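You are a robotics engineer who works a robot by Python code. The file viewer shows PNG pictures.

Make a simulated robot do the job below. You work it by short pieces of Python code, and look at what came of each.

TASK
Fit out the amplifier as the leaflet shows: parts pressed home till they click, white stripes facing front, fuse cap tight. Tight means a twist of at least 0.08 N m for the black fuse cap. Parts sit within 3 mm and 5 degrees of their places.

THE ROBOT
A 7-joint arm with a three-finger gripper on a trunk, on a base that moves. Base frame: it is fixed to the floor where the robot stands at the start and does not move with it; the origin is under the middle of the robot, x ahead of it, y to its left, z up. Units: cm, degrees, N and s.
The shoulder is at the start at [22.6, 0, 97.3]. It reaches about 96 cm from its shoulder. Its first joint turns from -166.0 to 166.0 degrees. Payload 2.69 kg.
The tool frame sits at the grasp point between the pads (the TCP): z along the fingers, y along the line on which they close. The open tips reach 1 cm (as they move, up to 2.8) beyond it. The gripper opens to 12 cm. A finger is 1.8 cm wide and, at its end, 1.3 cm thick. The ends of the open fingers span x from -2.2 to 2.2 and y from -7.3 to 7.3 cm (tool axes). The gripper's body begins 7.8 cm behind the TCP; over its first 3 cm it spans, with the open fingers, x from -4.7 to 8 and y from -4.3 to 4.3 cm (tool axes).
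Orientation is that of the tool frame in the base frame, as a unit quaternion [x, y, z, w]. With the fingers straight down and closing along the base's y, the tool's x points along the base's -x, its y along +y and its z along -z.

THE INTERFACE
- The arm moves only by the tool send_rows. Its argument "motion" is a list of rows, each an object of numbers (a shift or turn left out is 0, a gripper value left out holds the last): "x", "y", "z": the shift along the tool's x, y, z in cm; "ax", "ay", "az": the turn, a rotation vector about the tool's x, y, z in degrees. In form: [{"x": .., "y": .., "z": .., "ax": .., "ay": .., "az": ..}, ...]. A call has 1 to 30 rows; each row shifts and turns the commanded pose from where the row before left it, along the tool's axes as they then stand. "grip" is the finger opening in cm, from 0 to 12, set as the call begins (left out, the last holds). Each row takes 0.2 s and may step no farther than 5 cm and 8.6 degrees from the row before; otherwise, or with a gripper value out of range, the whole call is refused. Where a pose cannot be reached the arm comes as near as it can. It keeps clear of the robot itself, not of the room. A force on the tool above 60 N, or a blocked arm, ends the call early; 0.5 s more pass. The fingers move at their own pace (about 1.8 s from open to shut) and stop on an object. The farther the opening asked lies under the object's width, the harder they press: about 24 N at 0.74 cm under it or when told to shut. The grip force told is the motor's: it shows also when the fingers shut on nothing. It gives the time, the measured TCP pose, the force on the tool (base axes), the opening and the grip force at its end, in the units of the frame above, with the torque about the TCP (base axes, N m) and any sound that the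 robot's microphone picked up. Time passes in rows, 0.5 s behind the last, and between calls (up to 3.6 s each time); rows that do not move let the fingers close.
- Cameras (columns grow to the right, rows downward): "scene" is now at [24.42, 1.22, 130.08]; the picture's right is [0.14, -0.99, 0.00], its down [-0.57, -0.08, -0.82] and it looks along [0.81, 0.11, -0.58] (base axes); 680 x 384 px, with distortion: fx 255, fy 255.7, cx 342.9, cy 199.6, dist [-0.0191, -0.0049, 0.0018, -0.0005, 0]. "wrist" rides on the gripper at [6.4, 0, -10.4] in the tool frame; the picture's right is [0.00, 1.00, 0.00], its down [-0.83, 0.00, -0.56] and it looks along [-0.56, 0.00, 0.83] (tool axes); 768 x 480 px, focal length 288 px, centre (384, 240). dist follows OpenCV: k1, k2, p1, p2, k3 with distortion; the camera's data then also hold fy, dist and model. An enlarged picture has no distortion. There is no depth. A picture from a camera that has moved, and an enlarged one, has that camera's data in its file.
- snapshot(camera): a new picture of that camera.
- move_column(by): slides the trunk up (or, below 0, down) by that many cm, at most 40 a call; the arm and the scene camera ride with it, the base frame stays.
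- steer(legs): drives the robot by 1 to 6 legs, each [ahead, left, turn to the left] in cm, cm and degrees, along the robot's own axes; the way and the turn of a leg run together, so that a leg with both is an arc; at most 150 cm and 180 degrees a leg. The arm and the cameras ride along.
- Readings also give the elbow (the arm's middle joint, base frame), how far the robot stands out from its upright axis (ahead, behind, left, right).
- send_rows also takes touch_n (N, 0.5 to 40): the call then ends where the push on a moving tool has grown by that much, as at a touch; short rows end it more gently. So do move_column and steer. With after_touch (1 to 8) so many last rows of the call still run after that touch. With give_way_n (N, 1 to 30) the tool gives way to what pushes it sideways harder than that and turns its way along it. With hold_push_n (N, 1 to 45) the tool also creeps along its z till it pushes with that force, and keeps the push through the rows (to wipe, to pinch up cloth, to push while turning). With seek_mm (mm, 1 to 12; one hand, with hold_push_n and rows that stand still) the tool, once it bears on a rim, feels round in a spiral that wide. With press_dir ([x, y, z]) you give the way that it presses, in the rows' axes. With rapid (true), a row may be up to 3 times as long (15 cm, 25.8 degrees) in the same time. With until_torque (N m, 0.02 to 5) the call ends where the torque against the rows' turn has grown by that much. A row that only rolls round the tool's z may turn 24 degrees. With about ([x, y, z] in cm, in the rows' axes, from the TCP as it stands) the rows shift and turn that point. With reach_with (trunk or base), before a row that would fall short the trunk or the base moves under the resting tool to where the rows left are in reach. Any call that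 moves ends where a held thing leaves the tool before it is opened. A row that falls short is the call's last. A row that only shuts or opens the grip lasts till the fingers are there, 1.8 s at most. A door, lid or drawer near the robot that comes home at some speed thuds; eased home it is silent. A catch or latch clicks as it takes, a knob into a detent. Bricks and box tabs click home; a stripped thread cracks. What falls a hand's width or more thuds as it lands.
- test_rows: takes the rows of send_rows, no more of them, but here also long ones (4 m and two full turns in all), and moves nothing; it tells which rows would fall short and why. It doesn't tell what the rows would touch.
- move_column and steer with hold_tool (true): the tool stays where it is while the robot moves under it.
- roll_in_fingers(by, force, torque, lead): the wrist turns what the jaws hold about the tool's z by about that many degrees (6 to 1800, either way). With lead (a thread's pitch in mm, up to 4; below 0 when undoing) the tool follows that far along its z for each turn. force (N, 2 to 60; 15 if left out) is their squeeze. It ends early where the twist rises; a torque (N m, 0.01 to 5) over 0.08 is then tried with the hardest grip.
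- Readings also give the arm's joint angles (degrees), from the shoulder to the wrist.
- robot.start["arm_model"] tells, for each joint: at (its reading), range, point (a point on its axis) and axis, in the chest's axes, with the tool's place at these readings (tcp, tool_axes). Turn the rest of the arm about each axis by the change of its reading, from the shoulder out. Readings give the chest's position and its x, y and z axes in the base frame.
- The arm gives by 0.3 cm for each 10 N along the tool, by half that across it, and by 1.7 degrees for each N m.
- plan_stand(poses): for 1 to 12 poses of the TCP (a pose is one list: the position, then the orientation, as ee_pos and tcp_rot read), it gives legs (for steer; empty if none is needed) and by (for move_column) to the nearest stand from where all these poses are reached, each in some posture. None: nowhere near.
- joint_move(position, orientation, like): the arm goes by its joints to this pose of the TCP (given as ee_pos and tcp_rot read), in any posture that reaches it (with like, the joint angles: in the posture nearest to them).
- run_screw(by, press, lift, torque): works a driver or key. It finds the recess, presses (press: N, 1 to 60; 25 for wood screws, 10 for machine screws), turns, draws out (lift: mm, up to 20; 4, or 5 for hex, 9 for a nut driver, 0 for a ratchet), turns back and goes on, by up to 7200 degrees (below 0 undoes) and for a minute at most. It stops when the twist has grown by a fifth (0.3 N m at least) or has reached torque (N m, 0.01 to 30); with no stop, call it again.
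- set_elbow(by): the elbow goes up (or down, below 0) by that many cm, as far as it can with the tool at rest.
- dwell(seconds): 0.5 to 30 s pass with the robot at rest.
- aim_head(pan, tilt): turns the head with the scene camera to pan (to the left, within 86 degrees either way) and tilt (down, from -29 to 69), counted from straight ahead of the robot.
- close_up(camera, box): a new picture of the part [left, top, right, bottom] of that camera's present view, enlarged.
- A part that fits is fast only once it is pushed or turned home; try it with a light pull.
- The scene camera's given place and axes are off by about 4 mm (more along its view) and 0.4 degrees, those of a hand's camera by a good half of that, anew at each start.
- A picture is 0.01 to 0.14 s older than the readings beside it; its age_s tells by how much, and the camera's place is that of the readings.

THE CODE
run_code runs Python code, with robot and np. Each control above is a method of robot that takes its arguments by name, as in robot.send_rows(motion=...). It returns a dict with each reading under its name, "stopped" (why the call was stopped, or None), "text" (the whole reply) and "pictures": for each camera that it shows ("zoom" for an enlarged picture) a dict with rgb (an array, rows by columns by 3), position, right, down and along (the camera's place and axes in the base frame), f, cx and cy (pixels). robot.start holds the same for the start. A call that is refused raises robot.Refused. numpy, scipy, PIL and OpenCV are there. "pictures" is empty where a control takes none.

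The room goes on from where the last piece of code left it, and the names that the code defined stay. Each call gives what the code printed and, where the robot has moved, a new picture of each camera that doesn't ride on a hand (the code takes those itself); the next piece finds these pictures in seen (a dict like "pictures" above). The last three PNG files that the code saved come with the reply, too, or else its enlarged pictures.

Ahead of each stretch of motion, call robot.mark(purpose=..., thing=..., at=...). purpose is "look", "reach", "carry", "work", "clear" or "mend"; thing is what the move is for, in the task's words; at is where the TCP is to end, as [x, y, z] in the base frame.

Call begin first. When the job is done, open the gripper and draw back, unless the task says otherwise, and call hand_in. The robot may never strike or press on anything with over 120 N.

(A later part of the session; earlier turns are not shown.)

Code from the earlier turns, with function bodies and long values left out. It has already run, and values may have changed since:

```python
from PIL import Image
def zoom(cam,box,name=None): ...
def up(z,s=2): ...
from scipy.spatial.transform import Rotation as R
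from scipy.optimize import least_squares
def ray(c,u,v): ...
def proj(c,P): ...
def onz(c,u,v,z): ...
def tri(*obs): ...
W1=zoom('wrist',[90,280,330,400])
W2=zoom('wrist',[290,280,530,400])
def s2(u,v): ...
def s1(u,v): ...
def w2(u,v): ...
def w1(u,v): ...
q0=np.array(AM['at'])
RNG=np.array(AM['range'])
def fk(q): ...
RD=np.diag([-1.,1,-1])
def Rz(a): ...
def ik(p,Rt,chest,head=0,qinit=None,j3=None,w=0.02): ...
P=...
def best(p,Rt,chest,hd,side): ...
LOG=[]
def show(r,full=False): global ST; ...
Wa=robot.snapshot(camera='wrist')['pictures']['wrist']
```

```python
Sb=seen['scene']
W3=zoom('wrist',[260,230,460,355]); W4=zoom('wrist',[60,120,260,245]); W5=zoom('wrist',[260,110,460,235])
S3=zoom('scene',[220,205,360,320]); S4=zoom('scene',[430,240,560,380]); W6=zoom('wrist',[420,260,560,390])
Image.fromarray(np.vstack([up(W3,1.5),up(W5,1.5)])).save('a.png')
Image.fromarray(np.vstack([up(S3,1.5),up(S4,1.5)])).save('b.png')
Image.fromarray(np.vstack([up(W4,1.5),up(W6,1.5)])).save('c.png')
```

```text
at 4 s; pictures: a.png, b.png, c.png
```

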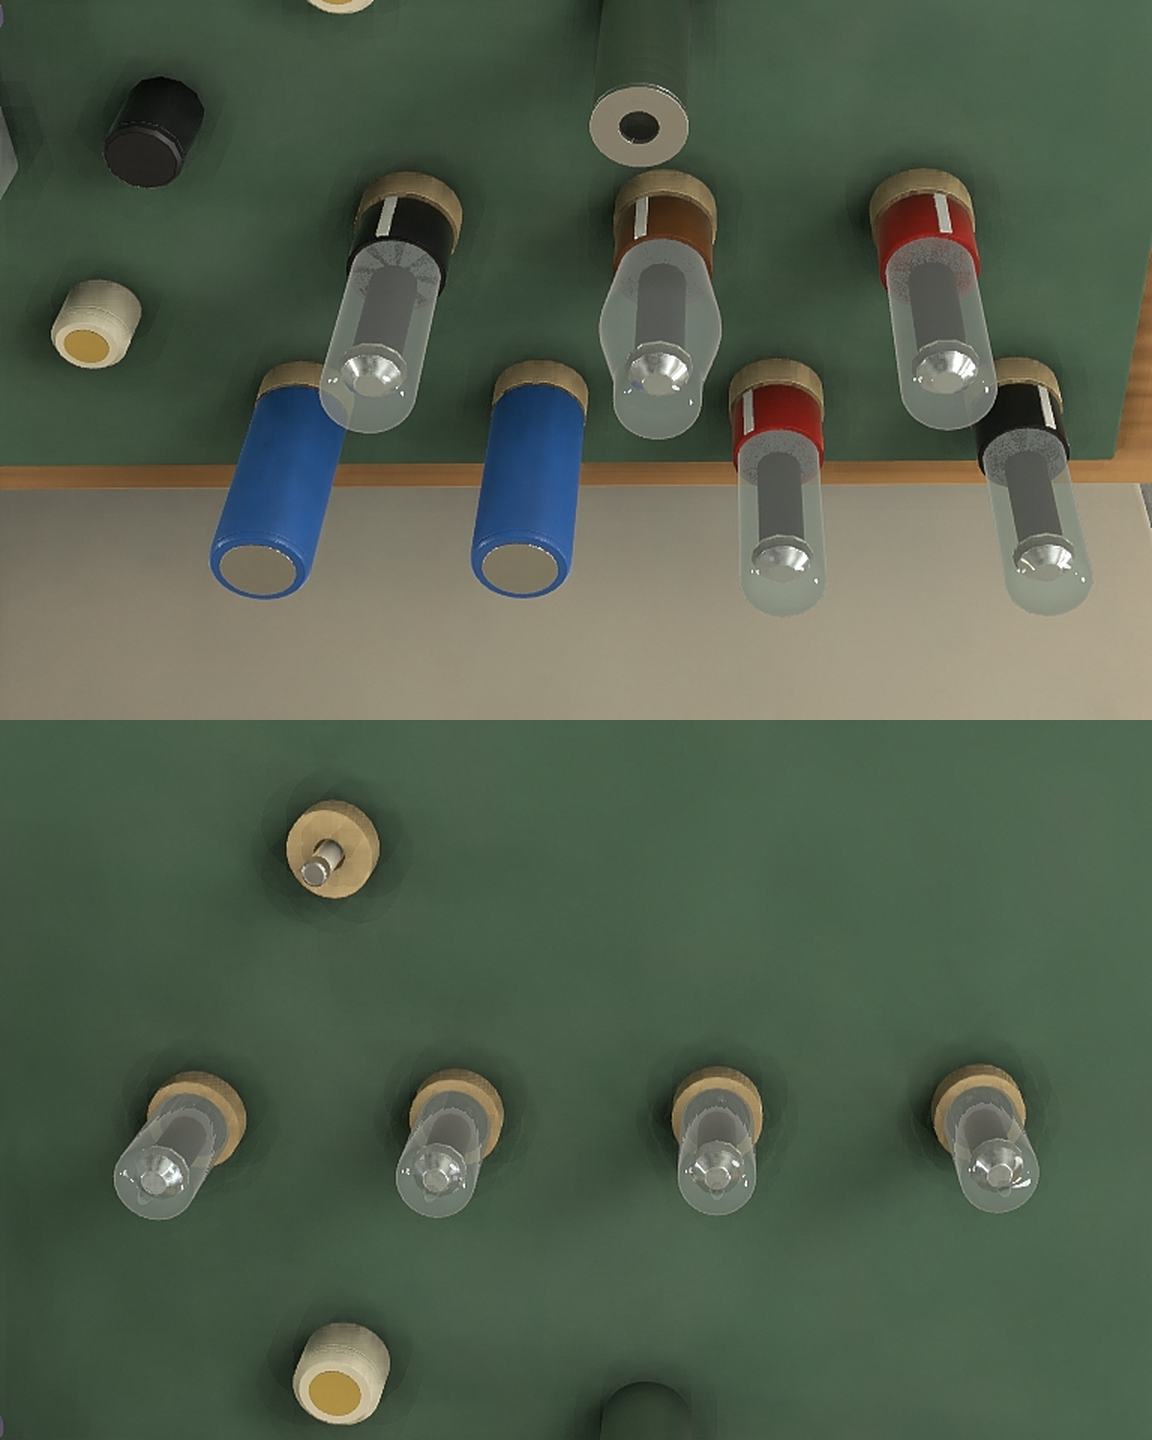

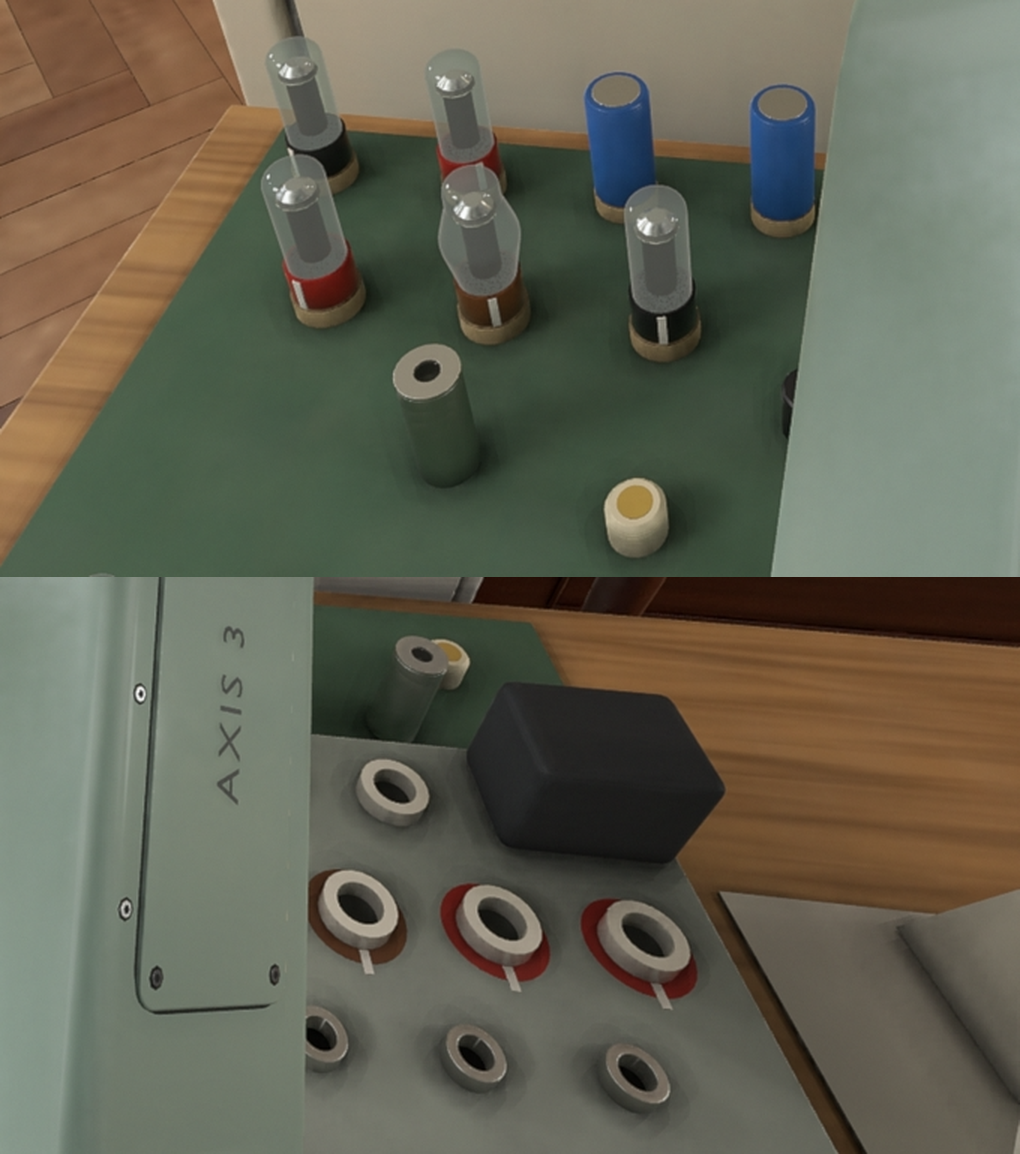

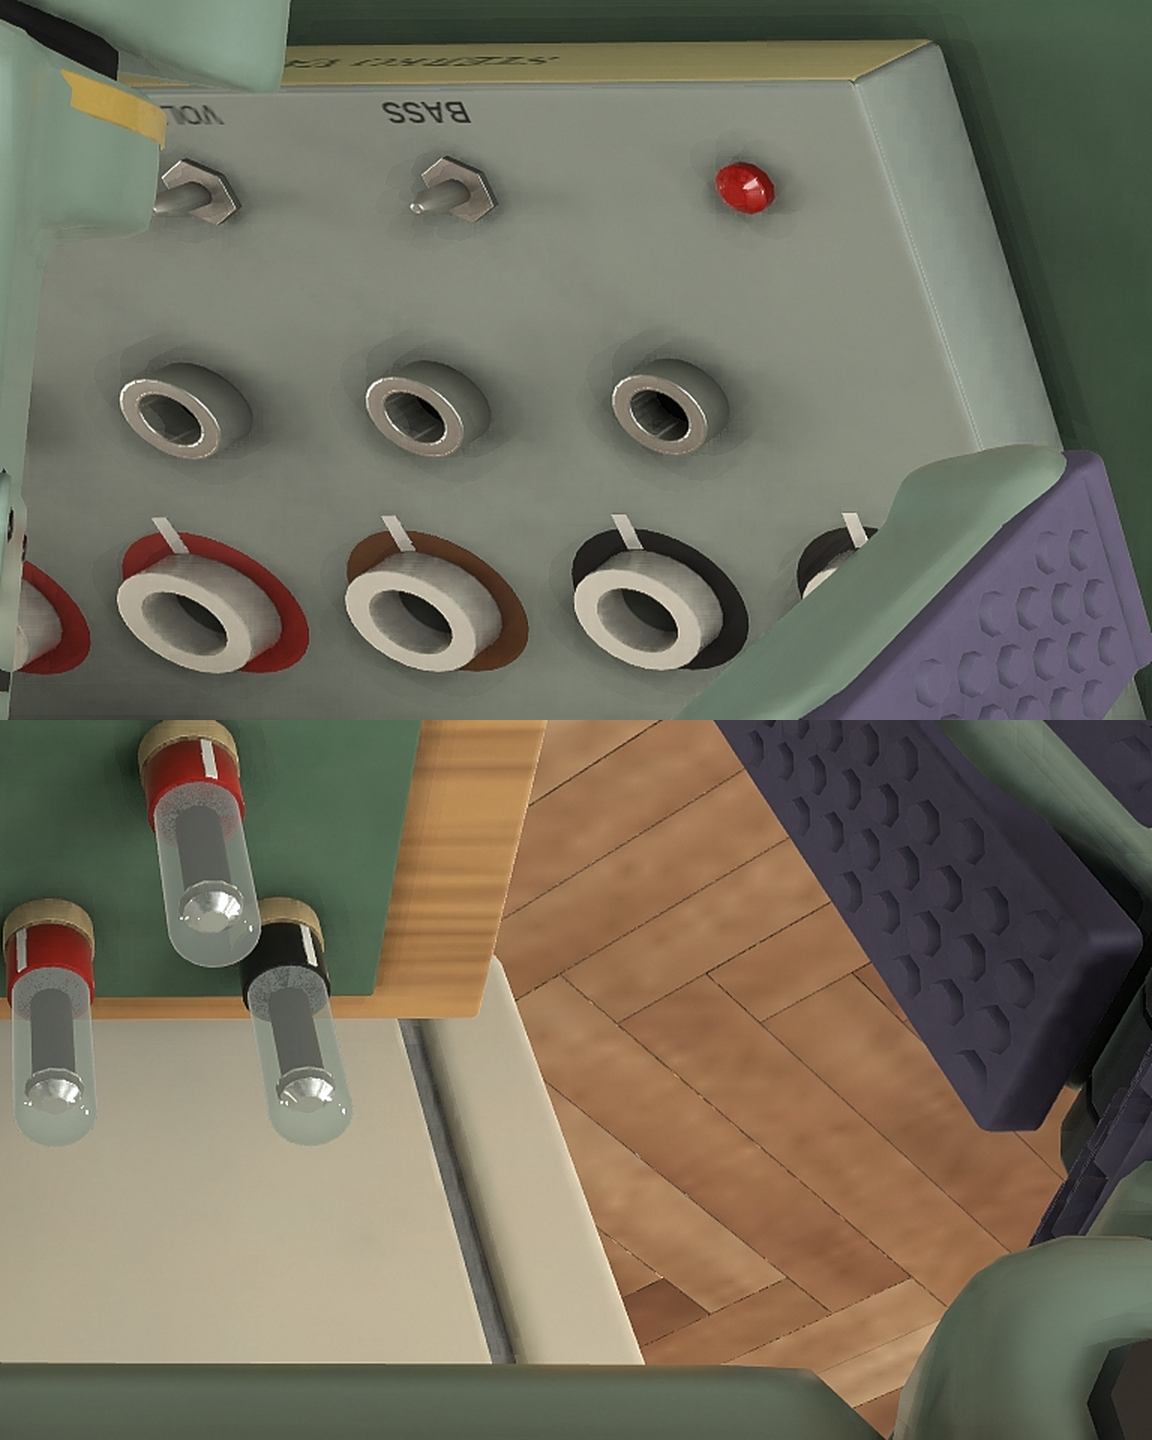

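```python
def A(c,u,v,off=0): return (c,u/1.5,(v-off)/1.5)
print('wall foot',onz(*A(W6,495,957,720),0),'table back',onz(*A(W6,478,1017,720),80.7))
print('fuse top',tri(w2(346,998),A(W5,315,872,720)), tri(s2(502,953),A(W5,315,872,720)))
print('knob top',tri(w2(326,1209),A(W5,335,1392,720)), tri(A(S3,634,501),A(W5,335,1392,720)),tri(A(S3,634,501),s2(653,713)))
print('capR',tri(A(W3,259,570),A(S3,782,102)),tri(A(W3,259,570),s1(832,124)))
print('capL',tri(A(W3,520,569),A(S3,617,91)),tri(A(W3,520,569),s1(604,112)))
print('shield',tri(A(W3,639,126),A(S3,427,371)),tri(A(W3,639,126),s1(364,369)))
print('lamp',tri(A(W4,744,188),w1(856,349)))
print('sock1',tri(A(W4,660,413),w1(787,454)))
print('shaft',tri(A(W4,416,208),w1(659,379)))
print('corner top',tri(A(W4,855,80),w1(933,300)),'bot',tri(A(W4,935,42),w1(963,220)))
print('red1',tri(A(W4,185,620),A(S4,502,921,577)),'brn',tri(A(W4,410,618),A(S4,360,906,577)))
print('sock3',tri(A(W4,170,417),A(S4,475,1053,577)))
print('matcorner',tri(w2(985,853),(Wa,490,97)))
```

```text
wall foot [194.52  87.87   0.  ] table back [114.47  51.22  80.7 ]
fuse top (array([71.89, 19.79, 85.91]), [0.0, 0.0]) (array([72.01, 19.6 , 86.4 ]), [0.37, 0.37])
knob top (array([87.51, 18.21, 85.06]), [0.01, 0.01]) (array([88.55, 17.9 , 84.08]), [0.38, 0.38]) (array([88.12, 17.72, 85.5 ]), [0.08, 0.08])
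capR (array([108.9 ,  13.95,  90.37]), [0.38, 0.38]) (array([107.5 ,  14.12,  91.48]), [0.43, 0.43])
capL (array([108.91,  23.09,  90.19]), [0.3, 0.3]) (array([107.2 ,  23.05,  91.6 ]), [0.4, 0.4])
shield (array([90.85, 27.57, 88.53]), [0.34, 0.34]) (array([89.7 , 27.38, 89.95]), [0.36, 0.36])
lamp (array([73.69,  2.26, 87.92]), [0.03, 0.03])
sock1 (array([79.28, -1.51, 88.77]), [0.03, 0.03])
shaft (array([73.81, -4.89, 89.21]), [0.05, 0.05])
corner top (array([71.21,  5.63, 87.57]), [0.02, 0.02]) bot (array([71.23,  5.67, 83.53]), [0.0, 0.0])
red1 (array([ 86.58, -18.49,  87.95]), [0.4, 0.4]) brn (array([ 86.39, -11.88,  88.05]), [0.38, 0.38])
sock3 (array([ 80.21, -15.23,  88.05]), [0.4, 0.4])
matcorner (array([67.08, 45.06, 82.64]), [0.1, 0.1])
at 4 s; pictures: none, as the robot has not moved
```

```python
def pose(r=None):
    r=r or ST
    return np.array(r['ee_pos'],float),R.from_quat(r['tcp_rot']).as_matrix()
def RT(yaw=0): return Rz(yaw)@RD
def curve(pts,blend):
    pts=[np.array(p,float) for p in pts]; out=[pts[0]]
    for i in range(1,len(pts)-1):
        a,b,c=pts[i-1:i+2]; bl=blend[i-1] if hasattr(blend,'__len__') else blend
        la,lc=np.linalg.norm(a-b),np.linalg.norm(c-b)
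        p0=b+(a-b)/la*min(bl,la*(0.9 if i==1 else .5)); p2=b+(c-b)/lc*min(bl,lc*(0.9 if i==len(pts)-2 else .5))
        for t in np.linspace(0,1,16): out.append((1-t)**2*p0+2*t*(1-t)*b+t*t*p2)
    out.append(pts[-1]); out=np.array(out)
    s=np.r_[0,np.cumsum(np.linalg.norm(np.diff(out,axis=0),axis=1))]
    return out,s
def plan(wps,Rg=None,v=4.0,blend=4,rot=(0,1),nmin=2,start=None):
    p0,R0=start or pose()
    if Rg is None: Rg=R0
    pts,s=curve([p0]+list(wps),blend); L=s[-1]
    rv=R.from_matrix(R0.T@Rg).as_rotvec(); ang=np.degrees(np.linalg.norm(rv))
    for n in range(nmin,200):
        k=min(3,n/2); t=np.arange(n)+.5
        w=np.minimum(1,np.minimum(t,n-t)/k); u=np.r_[0,np.cumsum(w)]/w.sum()
        ur=np.clip((u-rot[0])/(rot[1]-rot[0]),0,1)
        if np.diff(u).max()*L<=v and np.diff(ur).max()*ang<=8: break
    Ps=[np.array([np.interp(x*L,s,pts[:,j]) for j in range(3)]) for x in u]
    Rs=[R0@R.from_rotvec(rv*x).as_matrix() for x in ur]
    rows=[]
    for i in range(n):
        d=Rs[i].T@(Ps[i+1]-Ps[i]); a=np.degrees(R.from_matrix(Rs[i].T@Rs[i+1]).as_rotvec())
        rows.append(dict(zip(('x','y','z','ax','ay','az'),[round(float(x),4) for x in (*d,*a)])))
    return rows
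def go(wps,Rg=None,grip=None,v=4.0,blend=4,rot=(0,1),nmin=2,test=False,**kw):
    rows=plan(wps,Rg,v,blend,rot,nmin)
    if test:
        print(len(rows),robot.test_rows(motion=rows[:30])['text']); return
    if grip is not None: kw['grip']=grip
    for i in range(0,len(rows),30):
        r=robot.send_rows(motion=rows[i:i+30],**kw); show(r)
        if r['stopped']: print('STOPPED',r['stopped']); break
    return r
def snap(name=None):
    c=robot.snapshot(camera='wrist')['pictures']['wrist']
    if name: Image.fromarray(c['rgb']).save(name)
    return c
print(ST['ee_pos'],ST['tcp_rot'])
go([[101,14,103]],RT(0),test=True)
go([[101,14,103],[108,14,99],[108,14,91]],RT(0),test=True)
```

```text
[67.55, 29.71, 118.2] [0.001, 1.0, 0.001, 0.0]
13 every row is in reach
17 every row is in reach
at 4 s; pictures: scene
```

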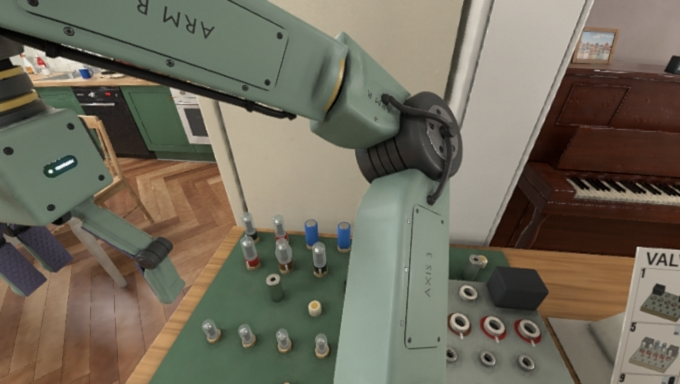

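```python
robot.mark(purpose='reach',thing='blue capacitor',at=[108,14,91])
go([[101,14,104]],RT(0),grip=5.5)
Wb=snap('w.png'); print({k:v for k,v in Wb.items() if k!='rgb'})
```

```text
ee_pos: [101.14, 13.86, 103.94] | contact_force: [-0.8, -0.7, 0.2] | torque: [-0.01, -0.01, 0.01] | grip_width: 5.49 | grasp_force: 0.1 | joint angles: [43.4, 109.3, -69.6, 98.6, -66.9, 106.0, -118.1] | joints allow a turn about the tool's z of: [290.0, -50.0]
{'position': array([ 94.85,  13.85, 114.46]), 'right': array([-0.,  1.,  0.]), 'down': array([0.83, 0.  , 0.56]), 'along': array([ 0.56,  0.  , -0.83]), 'f': 287.7, 'cx': 384.0, 'cy': 240.0, 'age_s': 0.086}
at 7 s; pictures: scene, w.png
```

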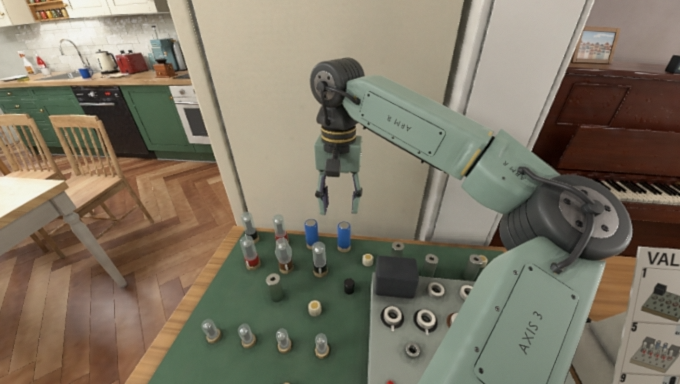

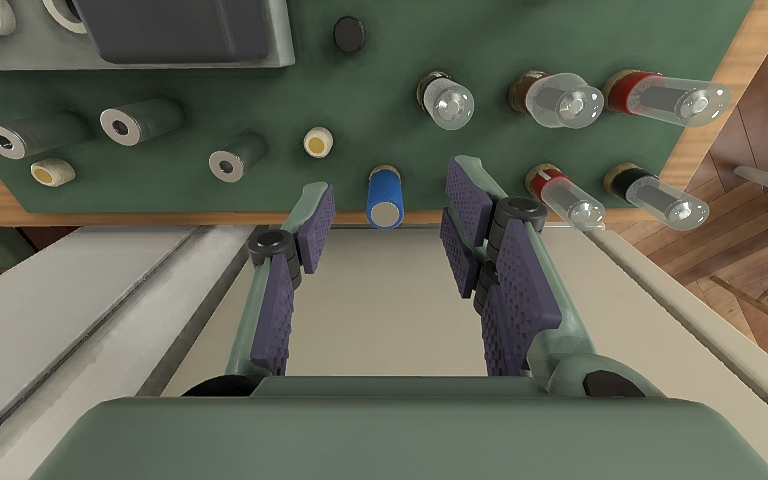

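```python
B1=zoom('wrist',[270,110,510,260]); B2=zoom('wrist',[400,50,740,260]); B3=zoom('wrist',[0,50,340,260]); B4=zoom('wrist',[240,130,560,330])
S5=zoom('scene',[290,125,390,225]); S6=zoom('scene',[360,235,500,384])
Image.fromarray(np.vstack([up(B1,1.5),up(B4,1.5)])).save('a.png')
Image.fromarray(np.vstack([up(B2,1.5),up(B3,1.5)])).save('b.png')
Image.fromarray(np.vstack([up(S5,1.5),up(S6,1.5)])).save('c.png')
```

```text
at 7 s; pictures: a.png, b.png, c.png
```

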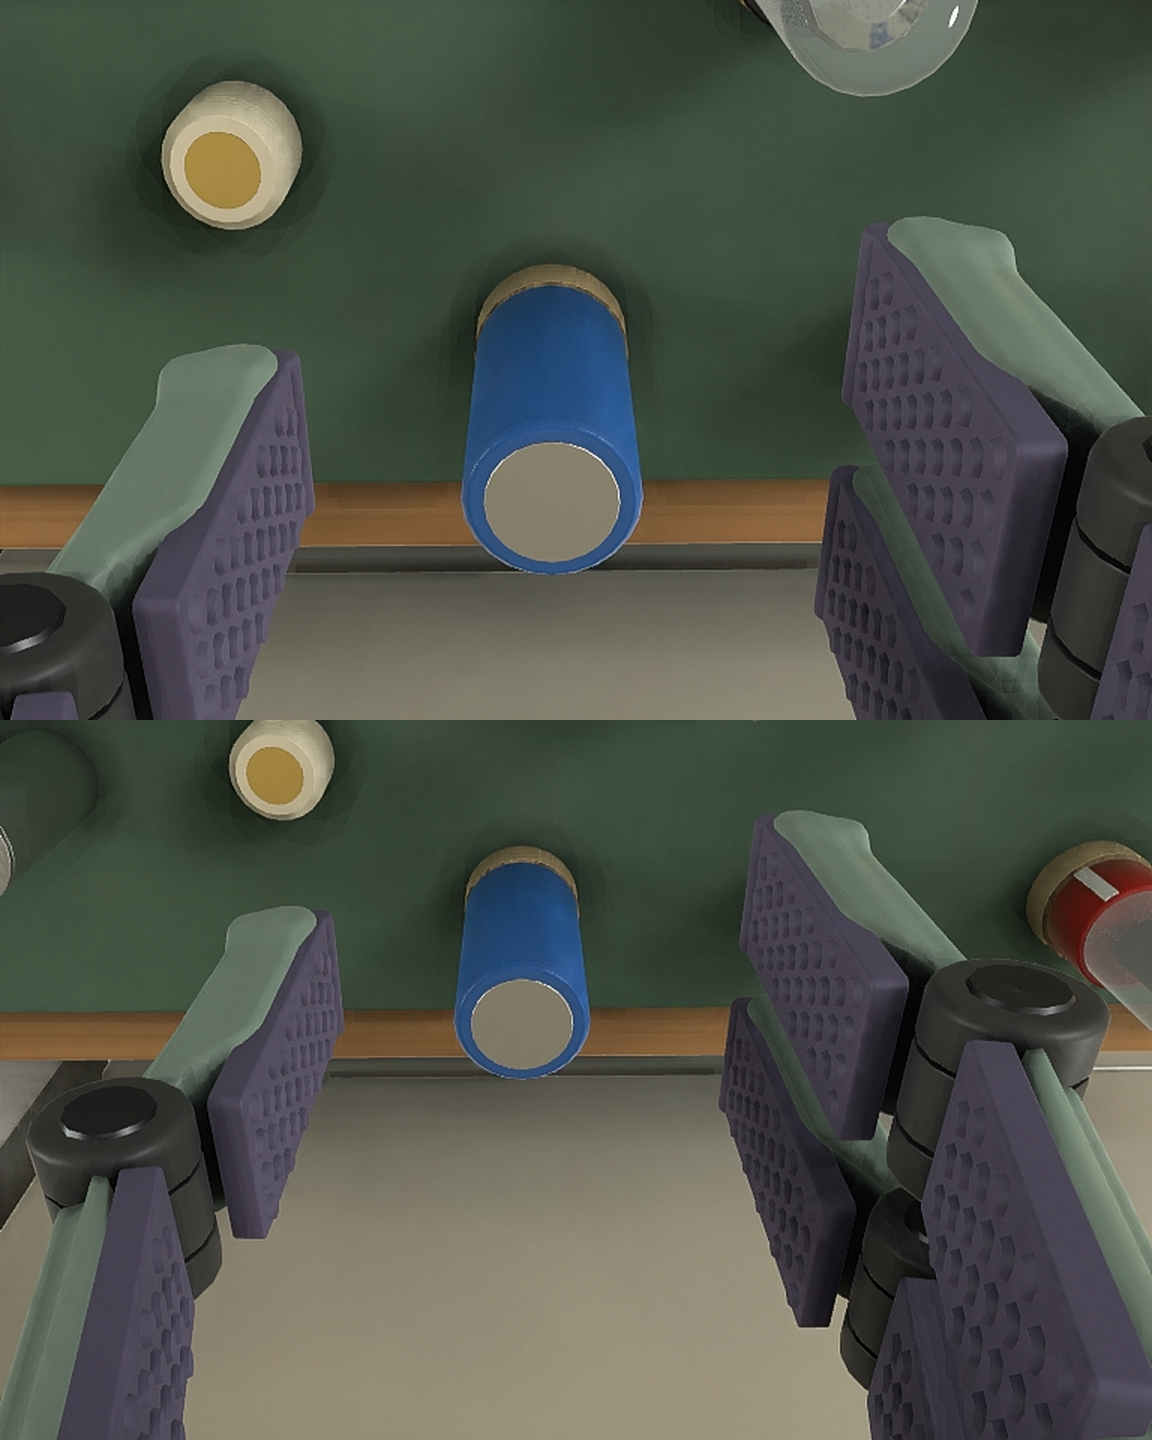

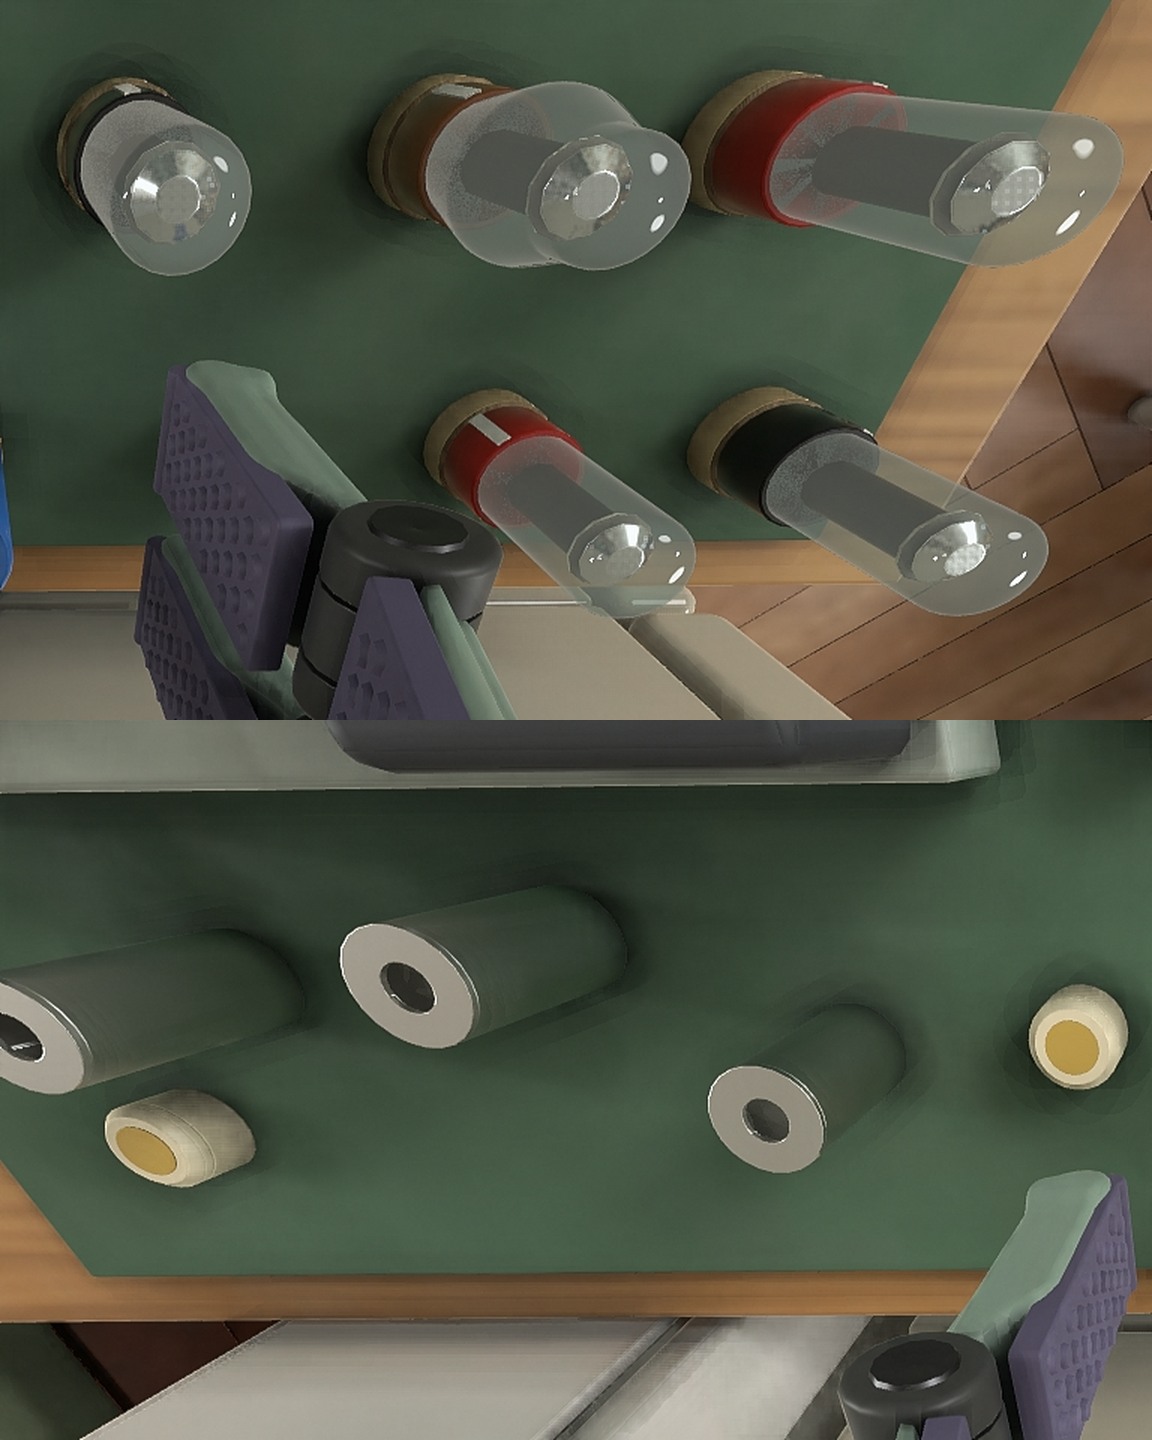

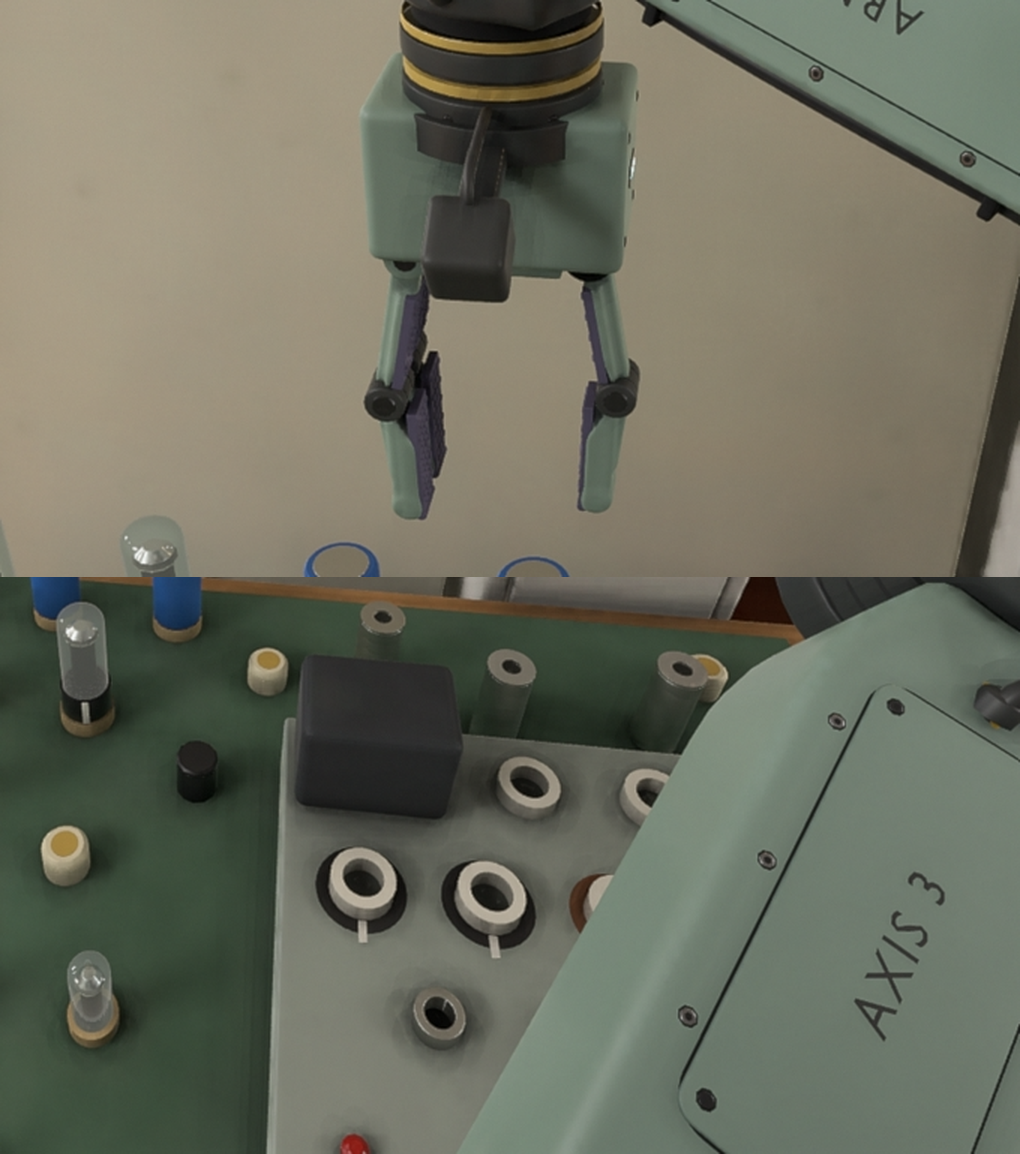

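```python
from scipy.ndimage import map_coordinates, gaussian_filter
from PIL import ImageDraw
CP=np.array([6.4,0,-10.4])
def toolray(c,u,v,r=None):
    p,Rt=pose(r); o,d=ray(c,u,v); return Rt.T@(o-p),Rt.T@d
def ony(c,u,v,y):
    o,d=toolray(c,u,v); return o+d*(y-o[1])/d[1]
for n,(u,v,s) in dict(th1=(299,355,-1),th2=(314,510,-1),f1a=(864,230,1),f1b=(843,400,1),f2a=(832,470,1),f2b=(815,615,1),f1top=(1016,447,1),f1top2=(975,655,1),thtop=(180,603,-1)).items():
    print(n,ony(*A(B1,u,v),s*2.745))
print(toolray(Wb,384,240))
def edges(c,C,r,w=5,n=72,arc=(0,360),sign=0,thr=3):
    if '_g' not in c: c['_g']=gaussian_filter(c['rgb'].astype(float),(0.7,0.7,0))
    im=c['_g']; H,Wd=im.shape[:2]
    th=np.radians(np.linspace(arc[0],arc[1],n,endpoint=False))
    U=np.stack([np.cos(th),np.sin(th),0*th],1); T=np.stack([-np.sin(th),np.cos(th),0*th],1)
    p=proj(c,C+r*U); t=proj(c,C+r*U+0.01*T)-p; nn=np.stack([t[:,1],-t[:,0]],1); nn/=np.linalg.norm(nn,axis=1)[:,None]
    nn*=np.sign(np.sum(nn*(proj(c,C+1.02*r*U)-p),1))[:,None]
    s=np.arange(-w,w+.01,.25); out=[]
    for pi,ni in zip(p,nn):
        q=pi+s[:,None]*ni
        if q.min()<1 or q[:,0].max()>Wd-2 or q[:,1].max()>H-2: continue
        pr=np.stack([map_coordinates(im[...,k],[q[:,1],q[:,0]],order=1) for k in range(3)],1)
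        dg=(pr[4:]-pr[:-4]); g=np.linalg.norm(dg,axis=1) if sign==0 else sign*dg.sum(1)/1.7
        k=int(np.argmax(g))
        if g[k]<thr or k==0 or k==len(g)-1: continue
        lo,hi=max(0,k-4),min(len(g),k+5); ww=np.maximum(g[lo:hi]-0.6*g[k],0)
        out.append(pi+ni*np.sum(ww*s[2:-2][lo:hi])/ww.sum())
    return np.array(out).reshape(-1,2)
def cres(c,E,C,r):
    d=c['along']+((E[:,0]-c['cx'])/c['f'])[:,None]*c['right']+((E[:,1]-c['cy'])/c['f'])[:,None]*c['down']
    o=c['position']; P=o+d*((C[2]-o[2])/d[:,2])[:,None]
    return np.hypot(P[:,0]-C[0],P[:,1]-C[1])-r
def fitc(c,C,r,free='xyr',ws=(8,4,2.5),**kw):
    x=np.array([*C,r],float); idx=['xyzr'.index(k) for k in free]
    for w in ws:
        E=edges(c,x[:3],x[3],w=w,**kw)
        def f(y):
            z=x.copy(); z[idx]=y; return cres(c,E,z[:3],z[3])
        s=least_squares(f,x[idx],loss='cauchy',f_scale=0.02); x[idx]=s.x
    return x,E,float(np.median(np.abs(s.fun)))
def draw(c,items,name=None,s=1.5):
    im=Image.fromarray(up(c,s)); d=ImageDraw.Draw(im)
    for it in items:
        th=np.linspace(0,2*np.pi,49); p=(proj(c,np.array(it[:3])+it[3]*np.stack([np.cos(th),np.sin(th),0*th],1))+.5)*s-.5
        for q in p: d.ellipse([q[0]-1,q[1]-1,q[0]+1,q[1]+1],fill=(255,0,255))
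    if name: im.save(name)
    return np.array(im)
print('capR',tri(A(W3,259,570),A(B1,552,502)))
print('knobB',tri(A(W3,86,346),A(B1,222,170)))
for n,a,b in [('blkF',(372,383),(179,195)),('brn',(657,381),(597,195)),('redF',(948,378),(1013,193)),('redB',(782,566),(627,562)),('blkB',(1046,564),(964,560))]:
    print(n,tri(A(W3,*a),A(B2,*b)))
```

```text
th1 [ 0.23 -2.75  3.92]
th2 [-1.72 -2.75  3.88]
f1a [2.52 2.75 1.29]
f1b [0.96 2.75 1.21]
f2a [0.21 2.75 1.28]
f2b [-1.38  2.75  1.16]
f1top [ 2.72  2.75 -3.26]
f1top2 [ 1.28  2.75 -3.33]
thtop [ 0.62 -2.75 -1.76]
(array([  6.31,   0.02, -10.51]), array([-0.56,  0.  ,  0.83]))
capR (array([107.92,  14.08,  90.63]), [0.07, 0.07])
knobB (array([103.22,   7.09,  84.54]), [0.12, 0.12])
blkF (array([98.49, 19.1 , 91.07]), [0.07, 0.07])
brn (array([98.36, 28.11, 91.2 ]), [0.06, 0.06])
redF (array([98.27, 37.18, 91.17]), [0.1, 0.1])
redB (array([107.41,  32.31,  91.08]), [0.19, 0.19])
blkB (array([107.26,  41.33,  91.12]), [0.22, 0.22])
at 7 s; pictures: none, as the robot has not moved
```

```python
MT=np.array([[0,1,0],[-0.8313,0,-0.556],[-0.556,0,0.8313]]); MT/=np.linalg.norm(MT,axis=1)[:,None]  # rows: right,down,along in tool
def camM(c):
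    M=np.array([c['right'],c['down'],c['along']]); u,_,vt=np.linalg.svd(M); return u@vt
def toolof(c):
    Rt=camM(c).T@MT; return c['position']-Rt@CP,Rt
CAL=dict(dp=np.array([0.05,-0.27,0.0]),dr=np.zeros(3))
def cc(c,cal=None,vp=None):
    cal=cal or CAL; p,Rt=toolof(c)
    if vp is not None: p=p+vp[:3]; Rt=R.from_rotvec(np.radians(vp[3:])).as_matrix()@Rt
    M=(Rt@R.from_rotvec(np.radians(cal['dr'])).as_matrix()@MT.T).T
    d=dict(c); d.update(position=p+Rt@(CP+cal['dp']),right=M[0],down=M[1],along=M[2],tool=(p,Rt)); return d
print(toolof(Wb)[0],ST['ee_pos'], robot.snapshot(camera='wrist').keys())
FE={};OB=[]
def addobs(name,c,vid,u,v,z,r,off=0,s=1.5,**kw):
    k=cc(c); C=onz(k,u/s,(v-off)/s,z) if u is not None else np.array(FE[name][:3])
    x,E,m=fitc(k,C,r,**kw); FE.setdefault(name,x); OB.append((name,vid,c,E)); print(name,vid,x.round(3),len(E),round(m,4)); return x
addobs('capR',W3,1,259,570,90.6,0.95);addobs('capR',B1,2,552,502,90.6,0.95)
addobs('capL',W3,1,520,569,90.6,0.95)
addobs('knobB',W3,1,86,346,84.5,0.7);addobs('knobB',B1,2,222,170,84.5,0.7)
addobs('knobF',W2,0,326,1209,84.5,0.7,720,ws=(4,2.5));addobs('knobF',W5,1,335,1392,84.5,0.7,720)
addobs('shF',W3,1,639,126,89,1.3)
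addobs('shA',B3,2,767,1119,89,1.3,720);addobs('shB',B3,2,409,986,89,1.3,720);addobs('knobR',B3,2,146,1151,84.5,.7,720)
addobs('s1',W1,0,787,454,88.3,1.1,ws=(4,2.5));addobs('s1',W4,1,660,413,88.3,1.1,ws=(4,2.5))
addobs('s2',W4,1,415,416,88.3,1.1,ws=(4,2.5));addobs('s3',W4,1,170,417,88.3,1.1,ws=(4,2.5))
addobs('b2',W4,1,640,615,88.3,1.5);addobs('b3',W4,1,410,618,88.3,1.5);addobs('b4',W4,1,185,620,88.3,1.5)
```

```text
[101.24  13.89 104.05] [101.14, 13.86, 103.94] dict_keys(['stopped', 'text', 'taken', 'pictures'])
capR 1 [107.93  13.79  90.6    1.32] 72 0.0099
numpy/_core/fromnumeric.py:3860: RuntimeWarning: Mean of empty slice.
  return _methods._mean(a, axis=axis, dtype=dtype,
numpy/_core/_methods.py:144: RuntimeWarning: invalid value encountered in scalar divide
  ret = ret.dtype.type(ret / rcount)
capR 2 [107.85  13.76  90.6    0.95] 0 nan
capL 1 [107.83  22.87  90.6    1.32] 72 0.007
knobB 1 [103.36   6.84  84.5    0.95] 55 0.0218
knobB 2 [103.15   6.7   84.5    0.81] 72 0.0027
knobF 0 [88.42 17.8  84.5   0.98] 62 0.0277
knobF 1 [87.83 17.76 84.5   0.81] 72 0.0063
shF 1 [90.07 27.3  89.    1.46] 72 0.0038
shA 2 [103.84  -0.72  89.     1.48] 72 0.0045
shB 2 [100.47  -8.61  89.     1.48] 72 0.0056
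knobR 2 [106.51 -23.43  84.5    0.82] 72 0.0069
s1 0 [79.98 -2.23 88.3   1.17] 64 0.012
s1 1 [79.47 -2.15 88.3   1.15] 72 0.0145
s2 1 [79.57 -8.61 88.3   1.14] 72 0.011
s3 1 [ 79.66 -15.05  88.3    1.14] 72 0.007
b2 1 [85.78 -5.29 88.3   1.67] 72 0.0068
b3 1 [ 85.87 -11.74  88.3    1.67] 72 0.0056
b4 1 [ 85.95 -18.18  88.3    1.67] 72 0.0064
at 7 s; pictures: none, as the robot has not moved
```

```python
print(toolof(Wa)[0],LOG[1]['ee_pos'],toolof(robot.start['pictures']['wrist'])[0],robot.start['ee_pos'],toolof(W1)[0],toolof(B1)[0])
print(robot.snapshot(camera='wrist')['text'],robot.snapshot(camera='wrist')['taken'])
FE={};OB=[]
addobs('capR',W3,1,259,570,90.6,1.3,ws=(4,2.5));addobs('capR',B1,2,552,502,90.6,1.3,ws=(4,2.5))
addobs('capL',W3,1,520,569,90.6,1.3,ws=(4,2.5))
addobs('knobB',W3,1,86,346,84.5,0.81,ws=(2.5,2));addobs('knobB',B1,2,222,170,84.5,0.81,ws=(4,2.5))
addobs('knobF',W2,0,326,1209,84.5,0.81,720,ws=(2.5,2));addobs('knobF',W5,1,335,1392,84.5,0.81,720,ws=(2.5,2))
addobs('shF',W3,1,639,126,89,1.47)
addobs('shA',B3,2,767,1119,89,1.47,720);addobs('shB',B3,2,409,986,89,1.47,720);addobs('knobR',B3,2,146,1151,84.5,.81,720,ws=(4,2.5))
addobs('s1',W1,0,787,454,88.3,1.15,ws=(3,2));addobs('s1',W4,1,660,413,88.3,1.15,ws=(4,2.5))
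addobs('s2',W4,1,415,416,88.3,1.15,ws=(4,2.5));addobs('s3',W4,1,170,417,88.3,1.15,ws=(4,2.5))
addobs('b2',W4,1,640,615,88.3,1.67);addobs('b3',W4,1,410,618,88.3,1.67);addobs('b4',W4,1,185,620,88.3,1.67)
PT=[] # (name, vid, cam, u, v)
def addpt(name,vid,c,u,v): PT.append((name,vid,c,u,v))
addpt('fuse',0,*w2(346,998));addpt('fuse',1,*A(W5,315,872,720))
addpt('ct',0,*w1(933,300));addpt('ct',1,*A(W4,855,80));addpt('cb',0,*w1(963,220));addpt('cb',1,*A(W4,935,42))
for n,a,b in [('blkF',(372,383),(179,195)),('brn',(657,381),(597,195)),('redF',(948,378),(1013,193)),('redB',(782,566),(627,562)),('blkB',(1046,564),(964,560))]:
    addpt(n,1,*A(W3,*a));addpt(n,2,*A(B2,*b))
def grp(n):
    for g in ('cap','knob','sh','cs','s','b'):
        if n.startswith(g): return g
    return n
VP={};PP={}
def bundle(freep=False,verbose=True):
    names=sorted({o[0] for o in OB}); gs=sorted({grp(n) for n in names}); vids=sorted({o[1] for o in OB}|{o[1] for o in PT}); pn=sorted({o[0] for o in PT})
    x0=[*CAL['dr'],*CAL['dp']]
    for n in names: x0+=list(FE[n][:2])
    for g in gs: x0+=list([FE[n] for n in names if grp(n)==g][0][2:])
    for n in pn: x0+=list(tri(*[(cc(o[2]),o[3],o[4]) for o in PT if o[0]==n])[0])
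    x0+=[0]*(6*len(vids)); x0=np.array(x0,float)
    def un(x):
        cal=dict(dr=x[:3],dp=x[3:6]);i=6;xy={};zr={};pp={};vp={}
        for n in names: xy[n]=x[i:i+2];i+=2
        for g in gs: zr[g]=x[i:i+2];i+=2
        for n in pn: pp[n]=x[i:i+3];i+=3
        for v in vids: vp[v]=x[i:i+6];i+=6
        return cal,{n:np.r_[xy[n],zr[grp(n)]] for n in names},pp,vp
    def f(x):
        cal,fe,pp,vp=un(x); r=[cal['dr']/0.25,(cal['dp']-DP0)/DPS]
        for v in vids: r.append(vp[v]/[.04,.04,.04,.06,.06,.06])
        for n,v,c,E in OB:
            k=cc(c,cal,vp[v]); e=cres(k,E[::2],fe[n][:3],fe[n][3]); d=np.linalg.norm(fe[n][:3]-k['position'])
            r.append(np.tanh(e/0.04)*0.04/(d/c['f']*1.2))
        for n,v,c,u,w in PT: r.append((proj(cc(c,cal,vp[v]),pp[n])-[u,w])/1.2)
        return np.concatenate(r)
    def f0(x):
        cal,fe,pp,vp=un(x); r=[cal['dr']/0.25,(cal['dp']-DP0)/DPS]
        for v in vids: r.append(vp[v]/[.04,.04,.04,.06,.06,.06])
        for n,v,c,E in OB:
            k=cc(c,cal,vp[v]); e=cres(k,E[::2],fe[n][:3],fe[n][3]); d=np.linalg.norm(fe[n][:3]-k['position'])
            r.append(e/(d/c['f']*1.2))
        for n,v,c,u,w in PT: r.append((proj(cc(c,cal,vp[v]),pp[n])-[u,w])/1.2)
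        return np.concatenate(r)
    s=least_squares(f0,x0,loss='soft_l1',f_scale=1.5,x_scale=0.1); cal,fe,pp,vp=un(s.x)
    CAL.update(cal);FE.update(fe);VP.update(vp);PP.update(pp)
    if verbose:
        sd=np.sqrt(np.diag(np.linalg.pinv(s.jac.T@s.jac)))
        print('cost',round(s.cost,1),len(s.fun),cal,sd[:6].round(3))
        for n in fe: print(n,fe[n].round(2))
        for n in pp: print(n,pp[n].round(2))
        for v in vp: print(v,vp[v].round(2))
DP0=np.array([0.05,-0.27,0.]);DPS=np.array([.05,.03,.01])
bundle()
```

```text
[ 67.65  29.69 118.05] [67.55, 29.71, 118.2] [ 34.69  23.83 112.27] [34.66, 23.84, 112.23] [ 34.69  23.83 112.27] [101.24  13.89 104.05]
taken 
capR 1 [107.93  13.79  90.6    1.32] 72 0.0098
capR 2 [107.86  13.74  90.6    1.34] 72 0.0053
capL 1 [107.83  22.87  90.6    1.32] 72 0.0071
knobB 1 [103.22   6.91  84.5    0.81] 72 0.0071
knobB 2 [103.15   6.7   84.5    0.81] 72 0.0027
knobF 0 [88.26 17.77 84.5   0.82] 72 0.009
knobF 1 [87.83 17.76 84.5   0.81] 72 0.0064
shF 1 [90.07 27.3  89.    1.46] 72 0.004
shA 2 [103.84  -0.72  89.     1.48] 72 0.0045
shB 2 [100.47  -8.61  89.     1.48] 72 0.0056
knobR 2 [106.51 -23.43  84.5    0.82] 72 0.0065
s1 0 [79.98 -2.23 88.3   1.17] 69 0.0115
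s1 1 [79.47 -2.15 88.3   1.15] 72 0.0144
s2 1 [79.57 -8.61 88.3   1.14] 72 0.0114
s3 1 [ 79.66 -15.05  88.3    1.14] 72 0.0073
b2 1 [85.78 -5.29 88.3   1.67] 72 0.0068
b3 1 [ 85.87 -11.74  88.3    1.67] 72 0.0056
b4 1 [ 85.95 -18.18  88.3    1.67] 72 0.0064
cost 32.7 703 {'dr': array([ 0.1 , -0.18,  0.14]), 'dp': array([ 0.05, -0.27, -0.  ])} [0.18 0.1  0.08 0.05 0.03 0.01]
b2 [82.06 -0.21 94.65  1.42]
b3 [82.12 -5.69 94.65  1.42]
b4 [ 82.17 -11.17  94.65   1.42]
capL [107.45  22.67  91.32   1.31]
capR [107.53  13.68  91.32   1.31]
knobB [103.07   6.76  85.06   0.81]
knobF [87.76 17.64 85.06  0.81]
knobR [106.35 -22.91  85.06   0.81]
s1 [79.31 -2.01 88.95  1.14]
s2 [79.37 -8.4  88.95  1.14]
s3 [ 79.44 -14.79  88.95   1.14]
shA [103.71  -0.48  89.53   1.45]
shB [100.4   -8.22  89.53   1.45]
shF [89.99 27.12 89.53  1.45]
blkB [107.23  40.71  91.47]
blkF [98.42 18.63 91.49]
brn [98.37 27.59 91.52]
cb [71.25  5.24 83.69]
ct [71.21  5.22 87.73]
fuse [71.97 19.37 86.02]
redB [107.29  31.72  91.51]
redF [98.33 36.64 91.4 ]
0 [ 0.01  0.01 -0.02  0.04  0.02  0.01]
1 [-0.01 -0.02  0.15 -0.   -0.03 -0.09]
2 [-0.    0.01 -0.06 -0.04  0.    0.05]
at 7 s; pictures: none, as the robot has not moved
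```

```python
EST=[np.array([101.15,13.9,103.98]),RT(0)]
def go(wps,Rg=None,grip=None,v=4.0,blend=4,rot=(0,1),nmin=2,test=False,gain=0.35,**kw):
    if Rg is None: Rg=EST[1]
    rows=plan(wps,Rg,v,blend,rot,nmin,start=tuple(EST))
    if test:
        print(len(rows),robot.test_rows(motion=rows[:30])['text']); return
    if grip is not None: kw['grip']=grip
    for i in range(0,len(rows),30):
        r=robot.send_rows(motion=rows[i:i+30],**kw); show(r)
        if r['stopped']: print('STOPPED',r['stopped']); break
    p,Rm=pose(r); tg=np.array(wps[-1],float)
    er=np.degrees(R.from_matrix(Rm@Rg.T).as_rotvec())
    print('   off target',(p-tg).round(2),er.round(2))
    if r['stopped'] or np.linalg.norm(p-tg)>0.5: EST[:]=[p,Rm if np.linalg.norm(er)>0.6 else Rg]
    else: EST[:]=[tg+gain*(p-tg),R.from_rotvec(np.radians(er)*gain).as_matrix()@Rg]
    return r
def grip(w):
    r=robot.send_rows(motion=[{}],grip=w); show(r); return r
go([[107.53,13.68,99],[107.53,13.68,90.3]],RT(0),v=3,blend=4)
c=snap('w.png'); print(toolof(c)[0])
G1=zoom('wrist',[284,150,484,300],'a.png')
x,E,m=fitc(cc(G1),FE['capR'][:3],1.31,free='xyz',ws=(14,6,3)); print(x,len(E),m)
```

```text
ee_pos: [107.47, 13.77, 90.26] | contact_force: [0.5, -0.3, 0.0] | torque: [-0.03, 0.02, 0.01] | grip_width: 5.49 | grasp_force: 0.0 | joint angles: [40.0, 98.9, -82.6, 95.6, -80.2, 96.4, -123.3] | joints allow a turn about the tool's z of: [300.0, -50.0]
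   off target [-0.06  0.09 -0.04] [ 0.11  0.11 -0.11]
[107.55  13.64  90.34]
[107.55  13.63  91.13   1.31] 72 0.0038104881822560444
at 9 s; pictures: scene, w.png, a.png
```

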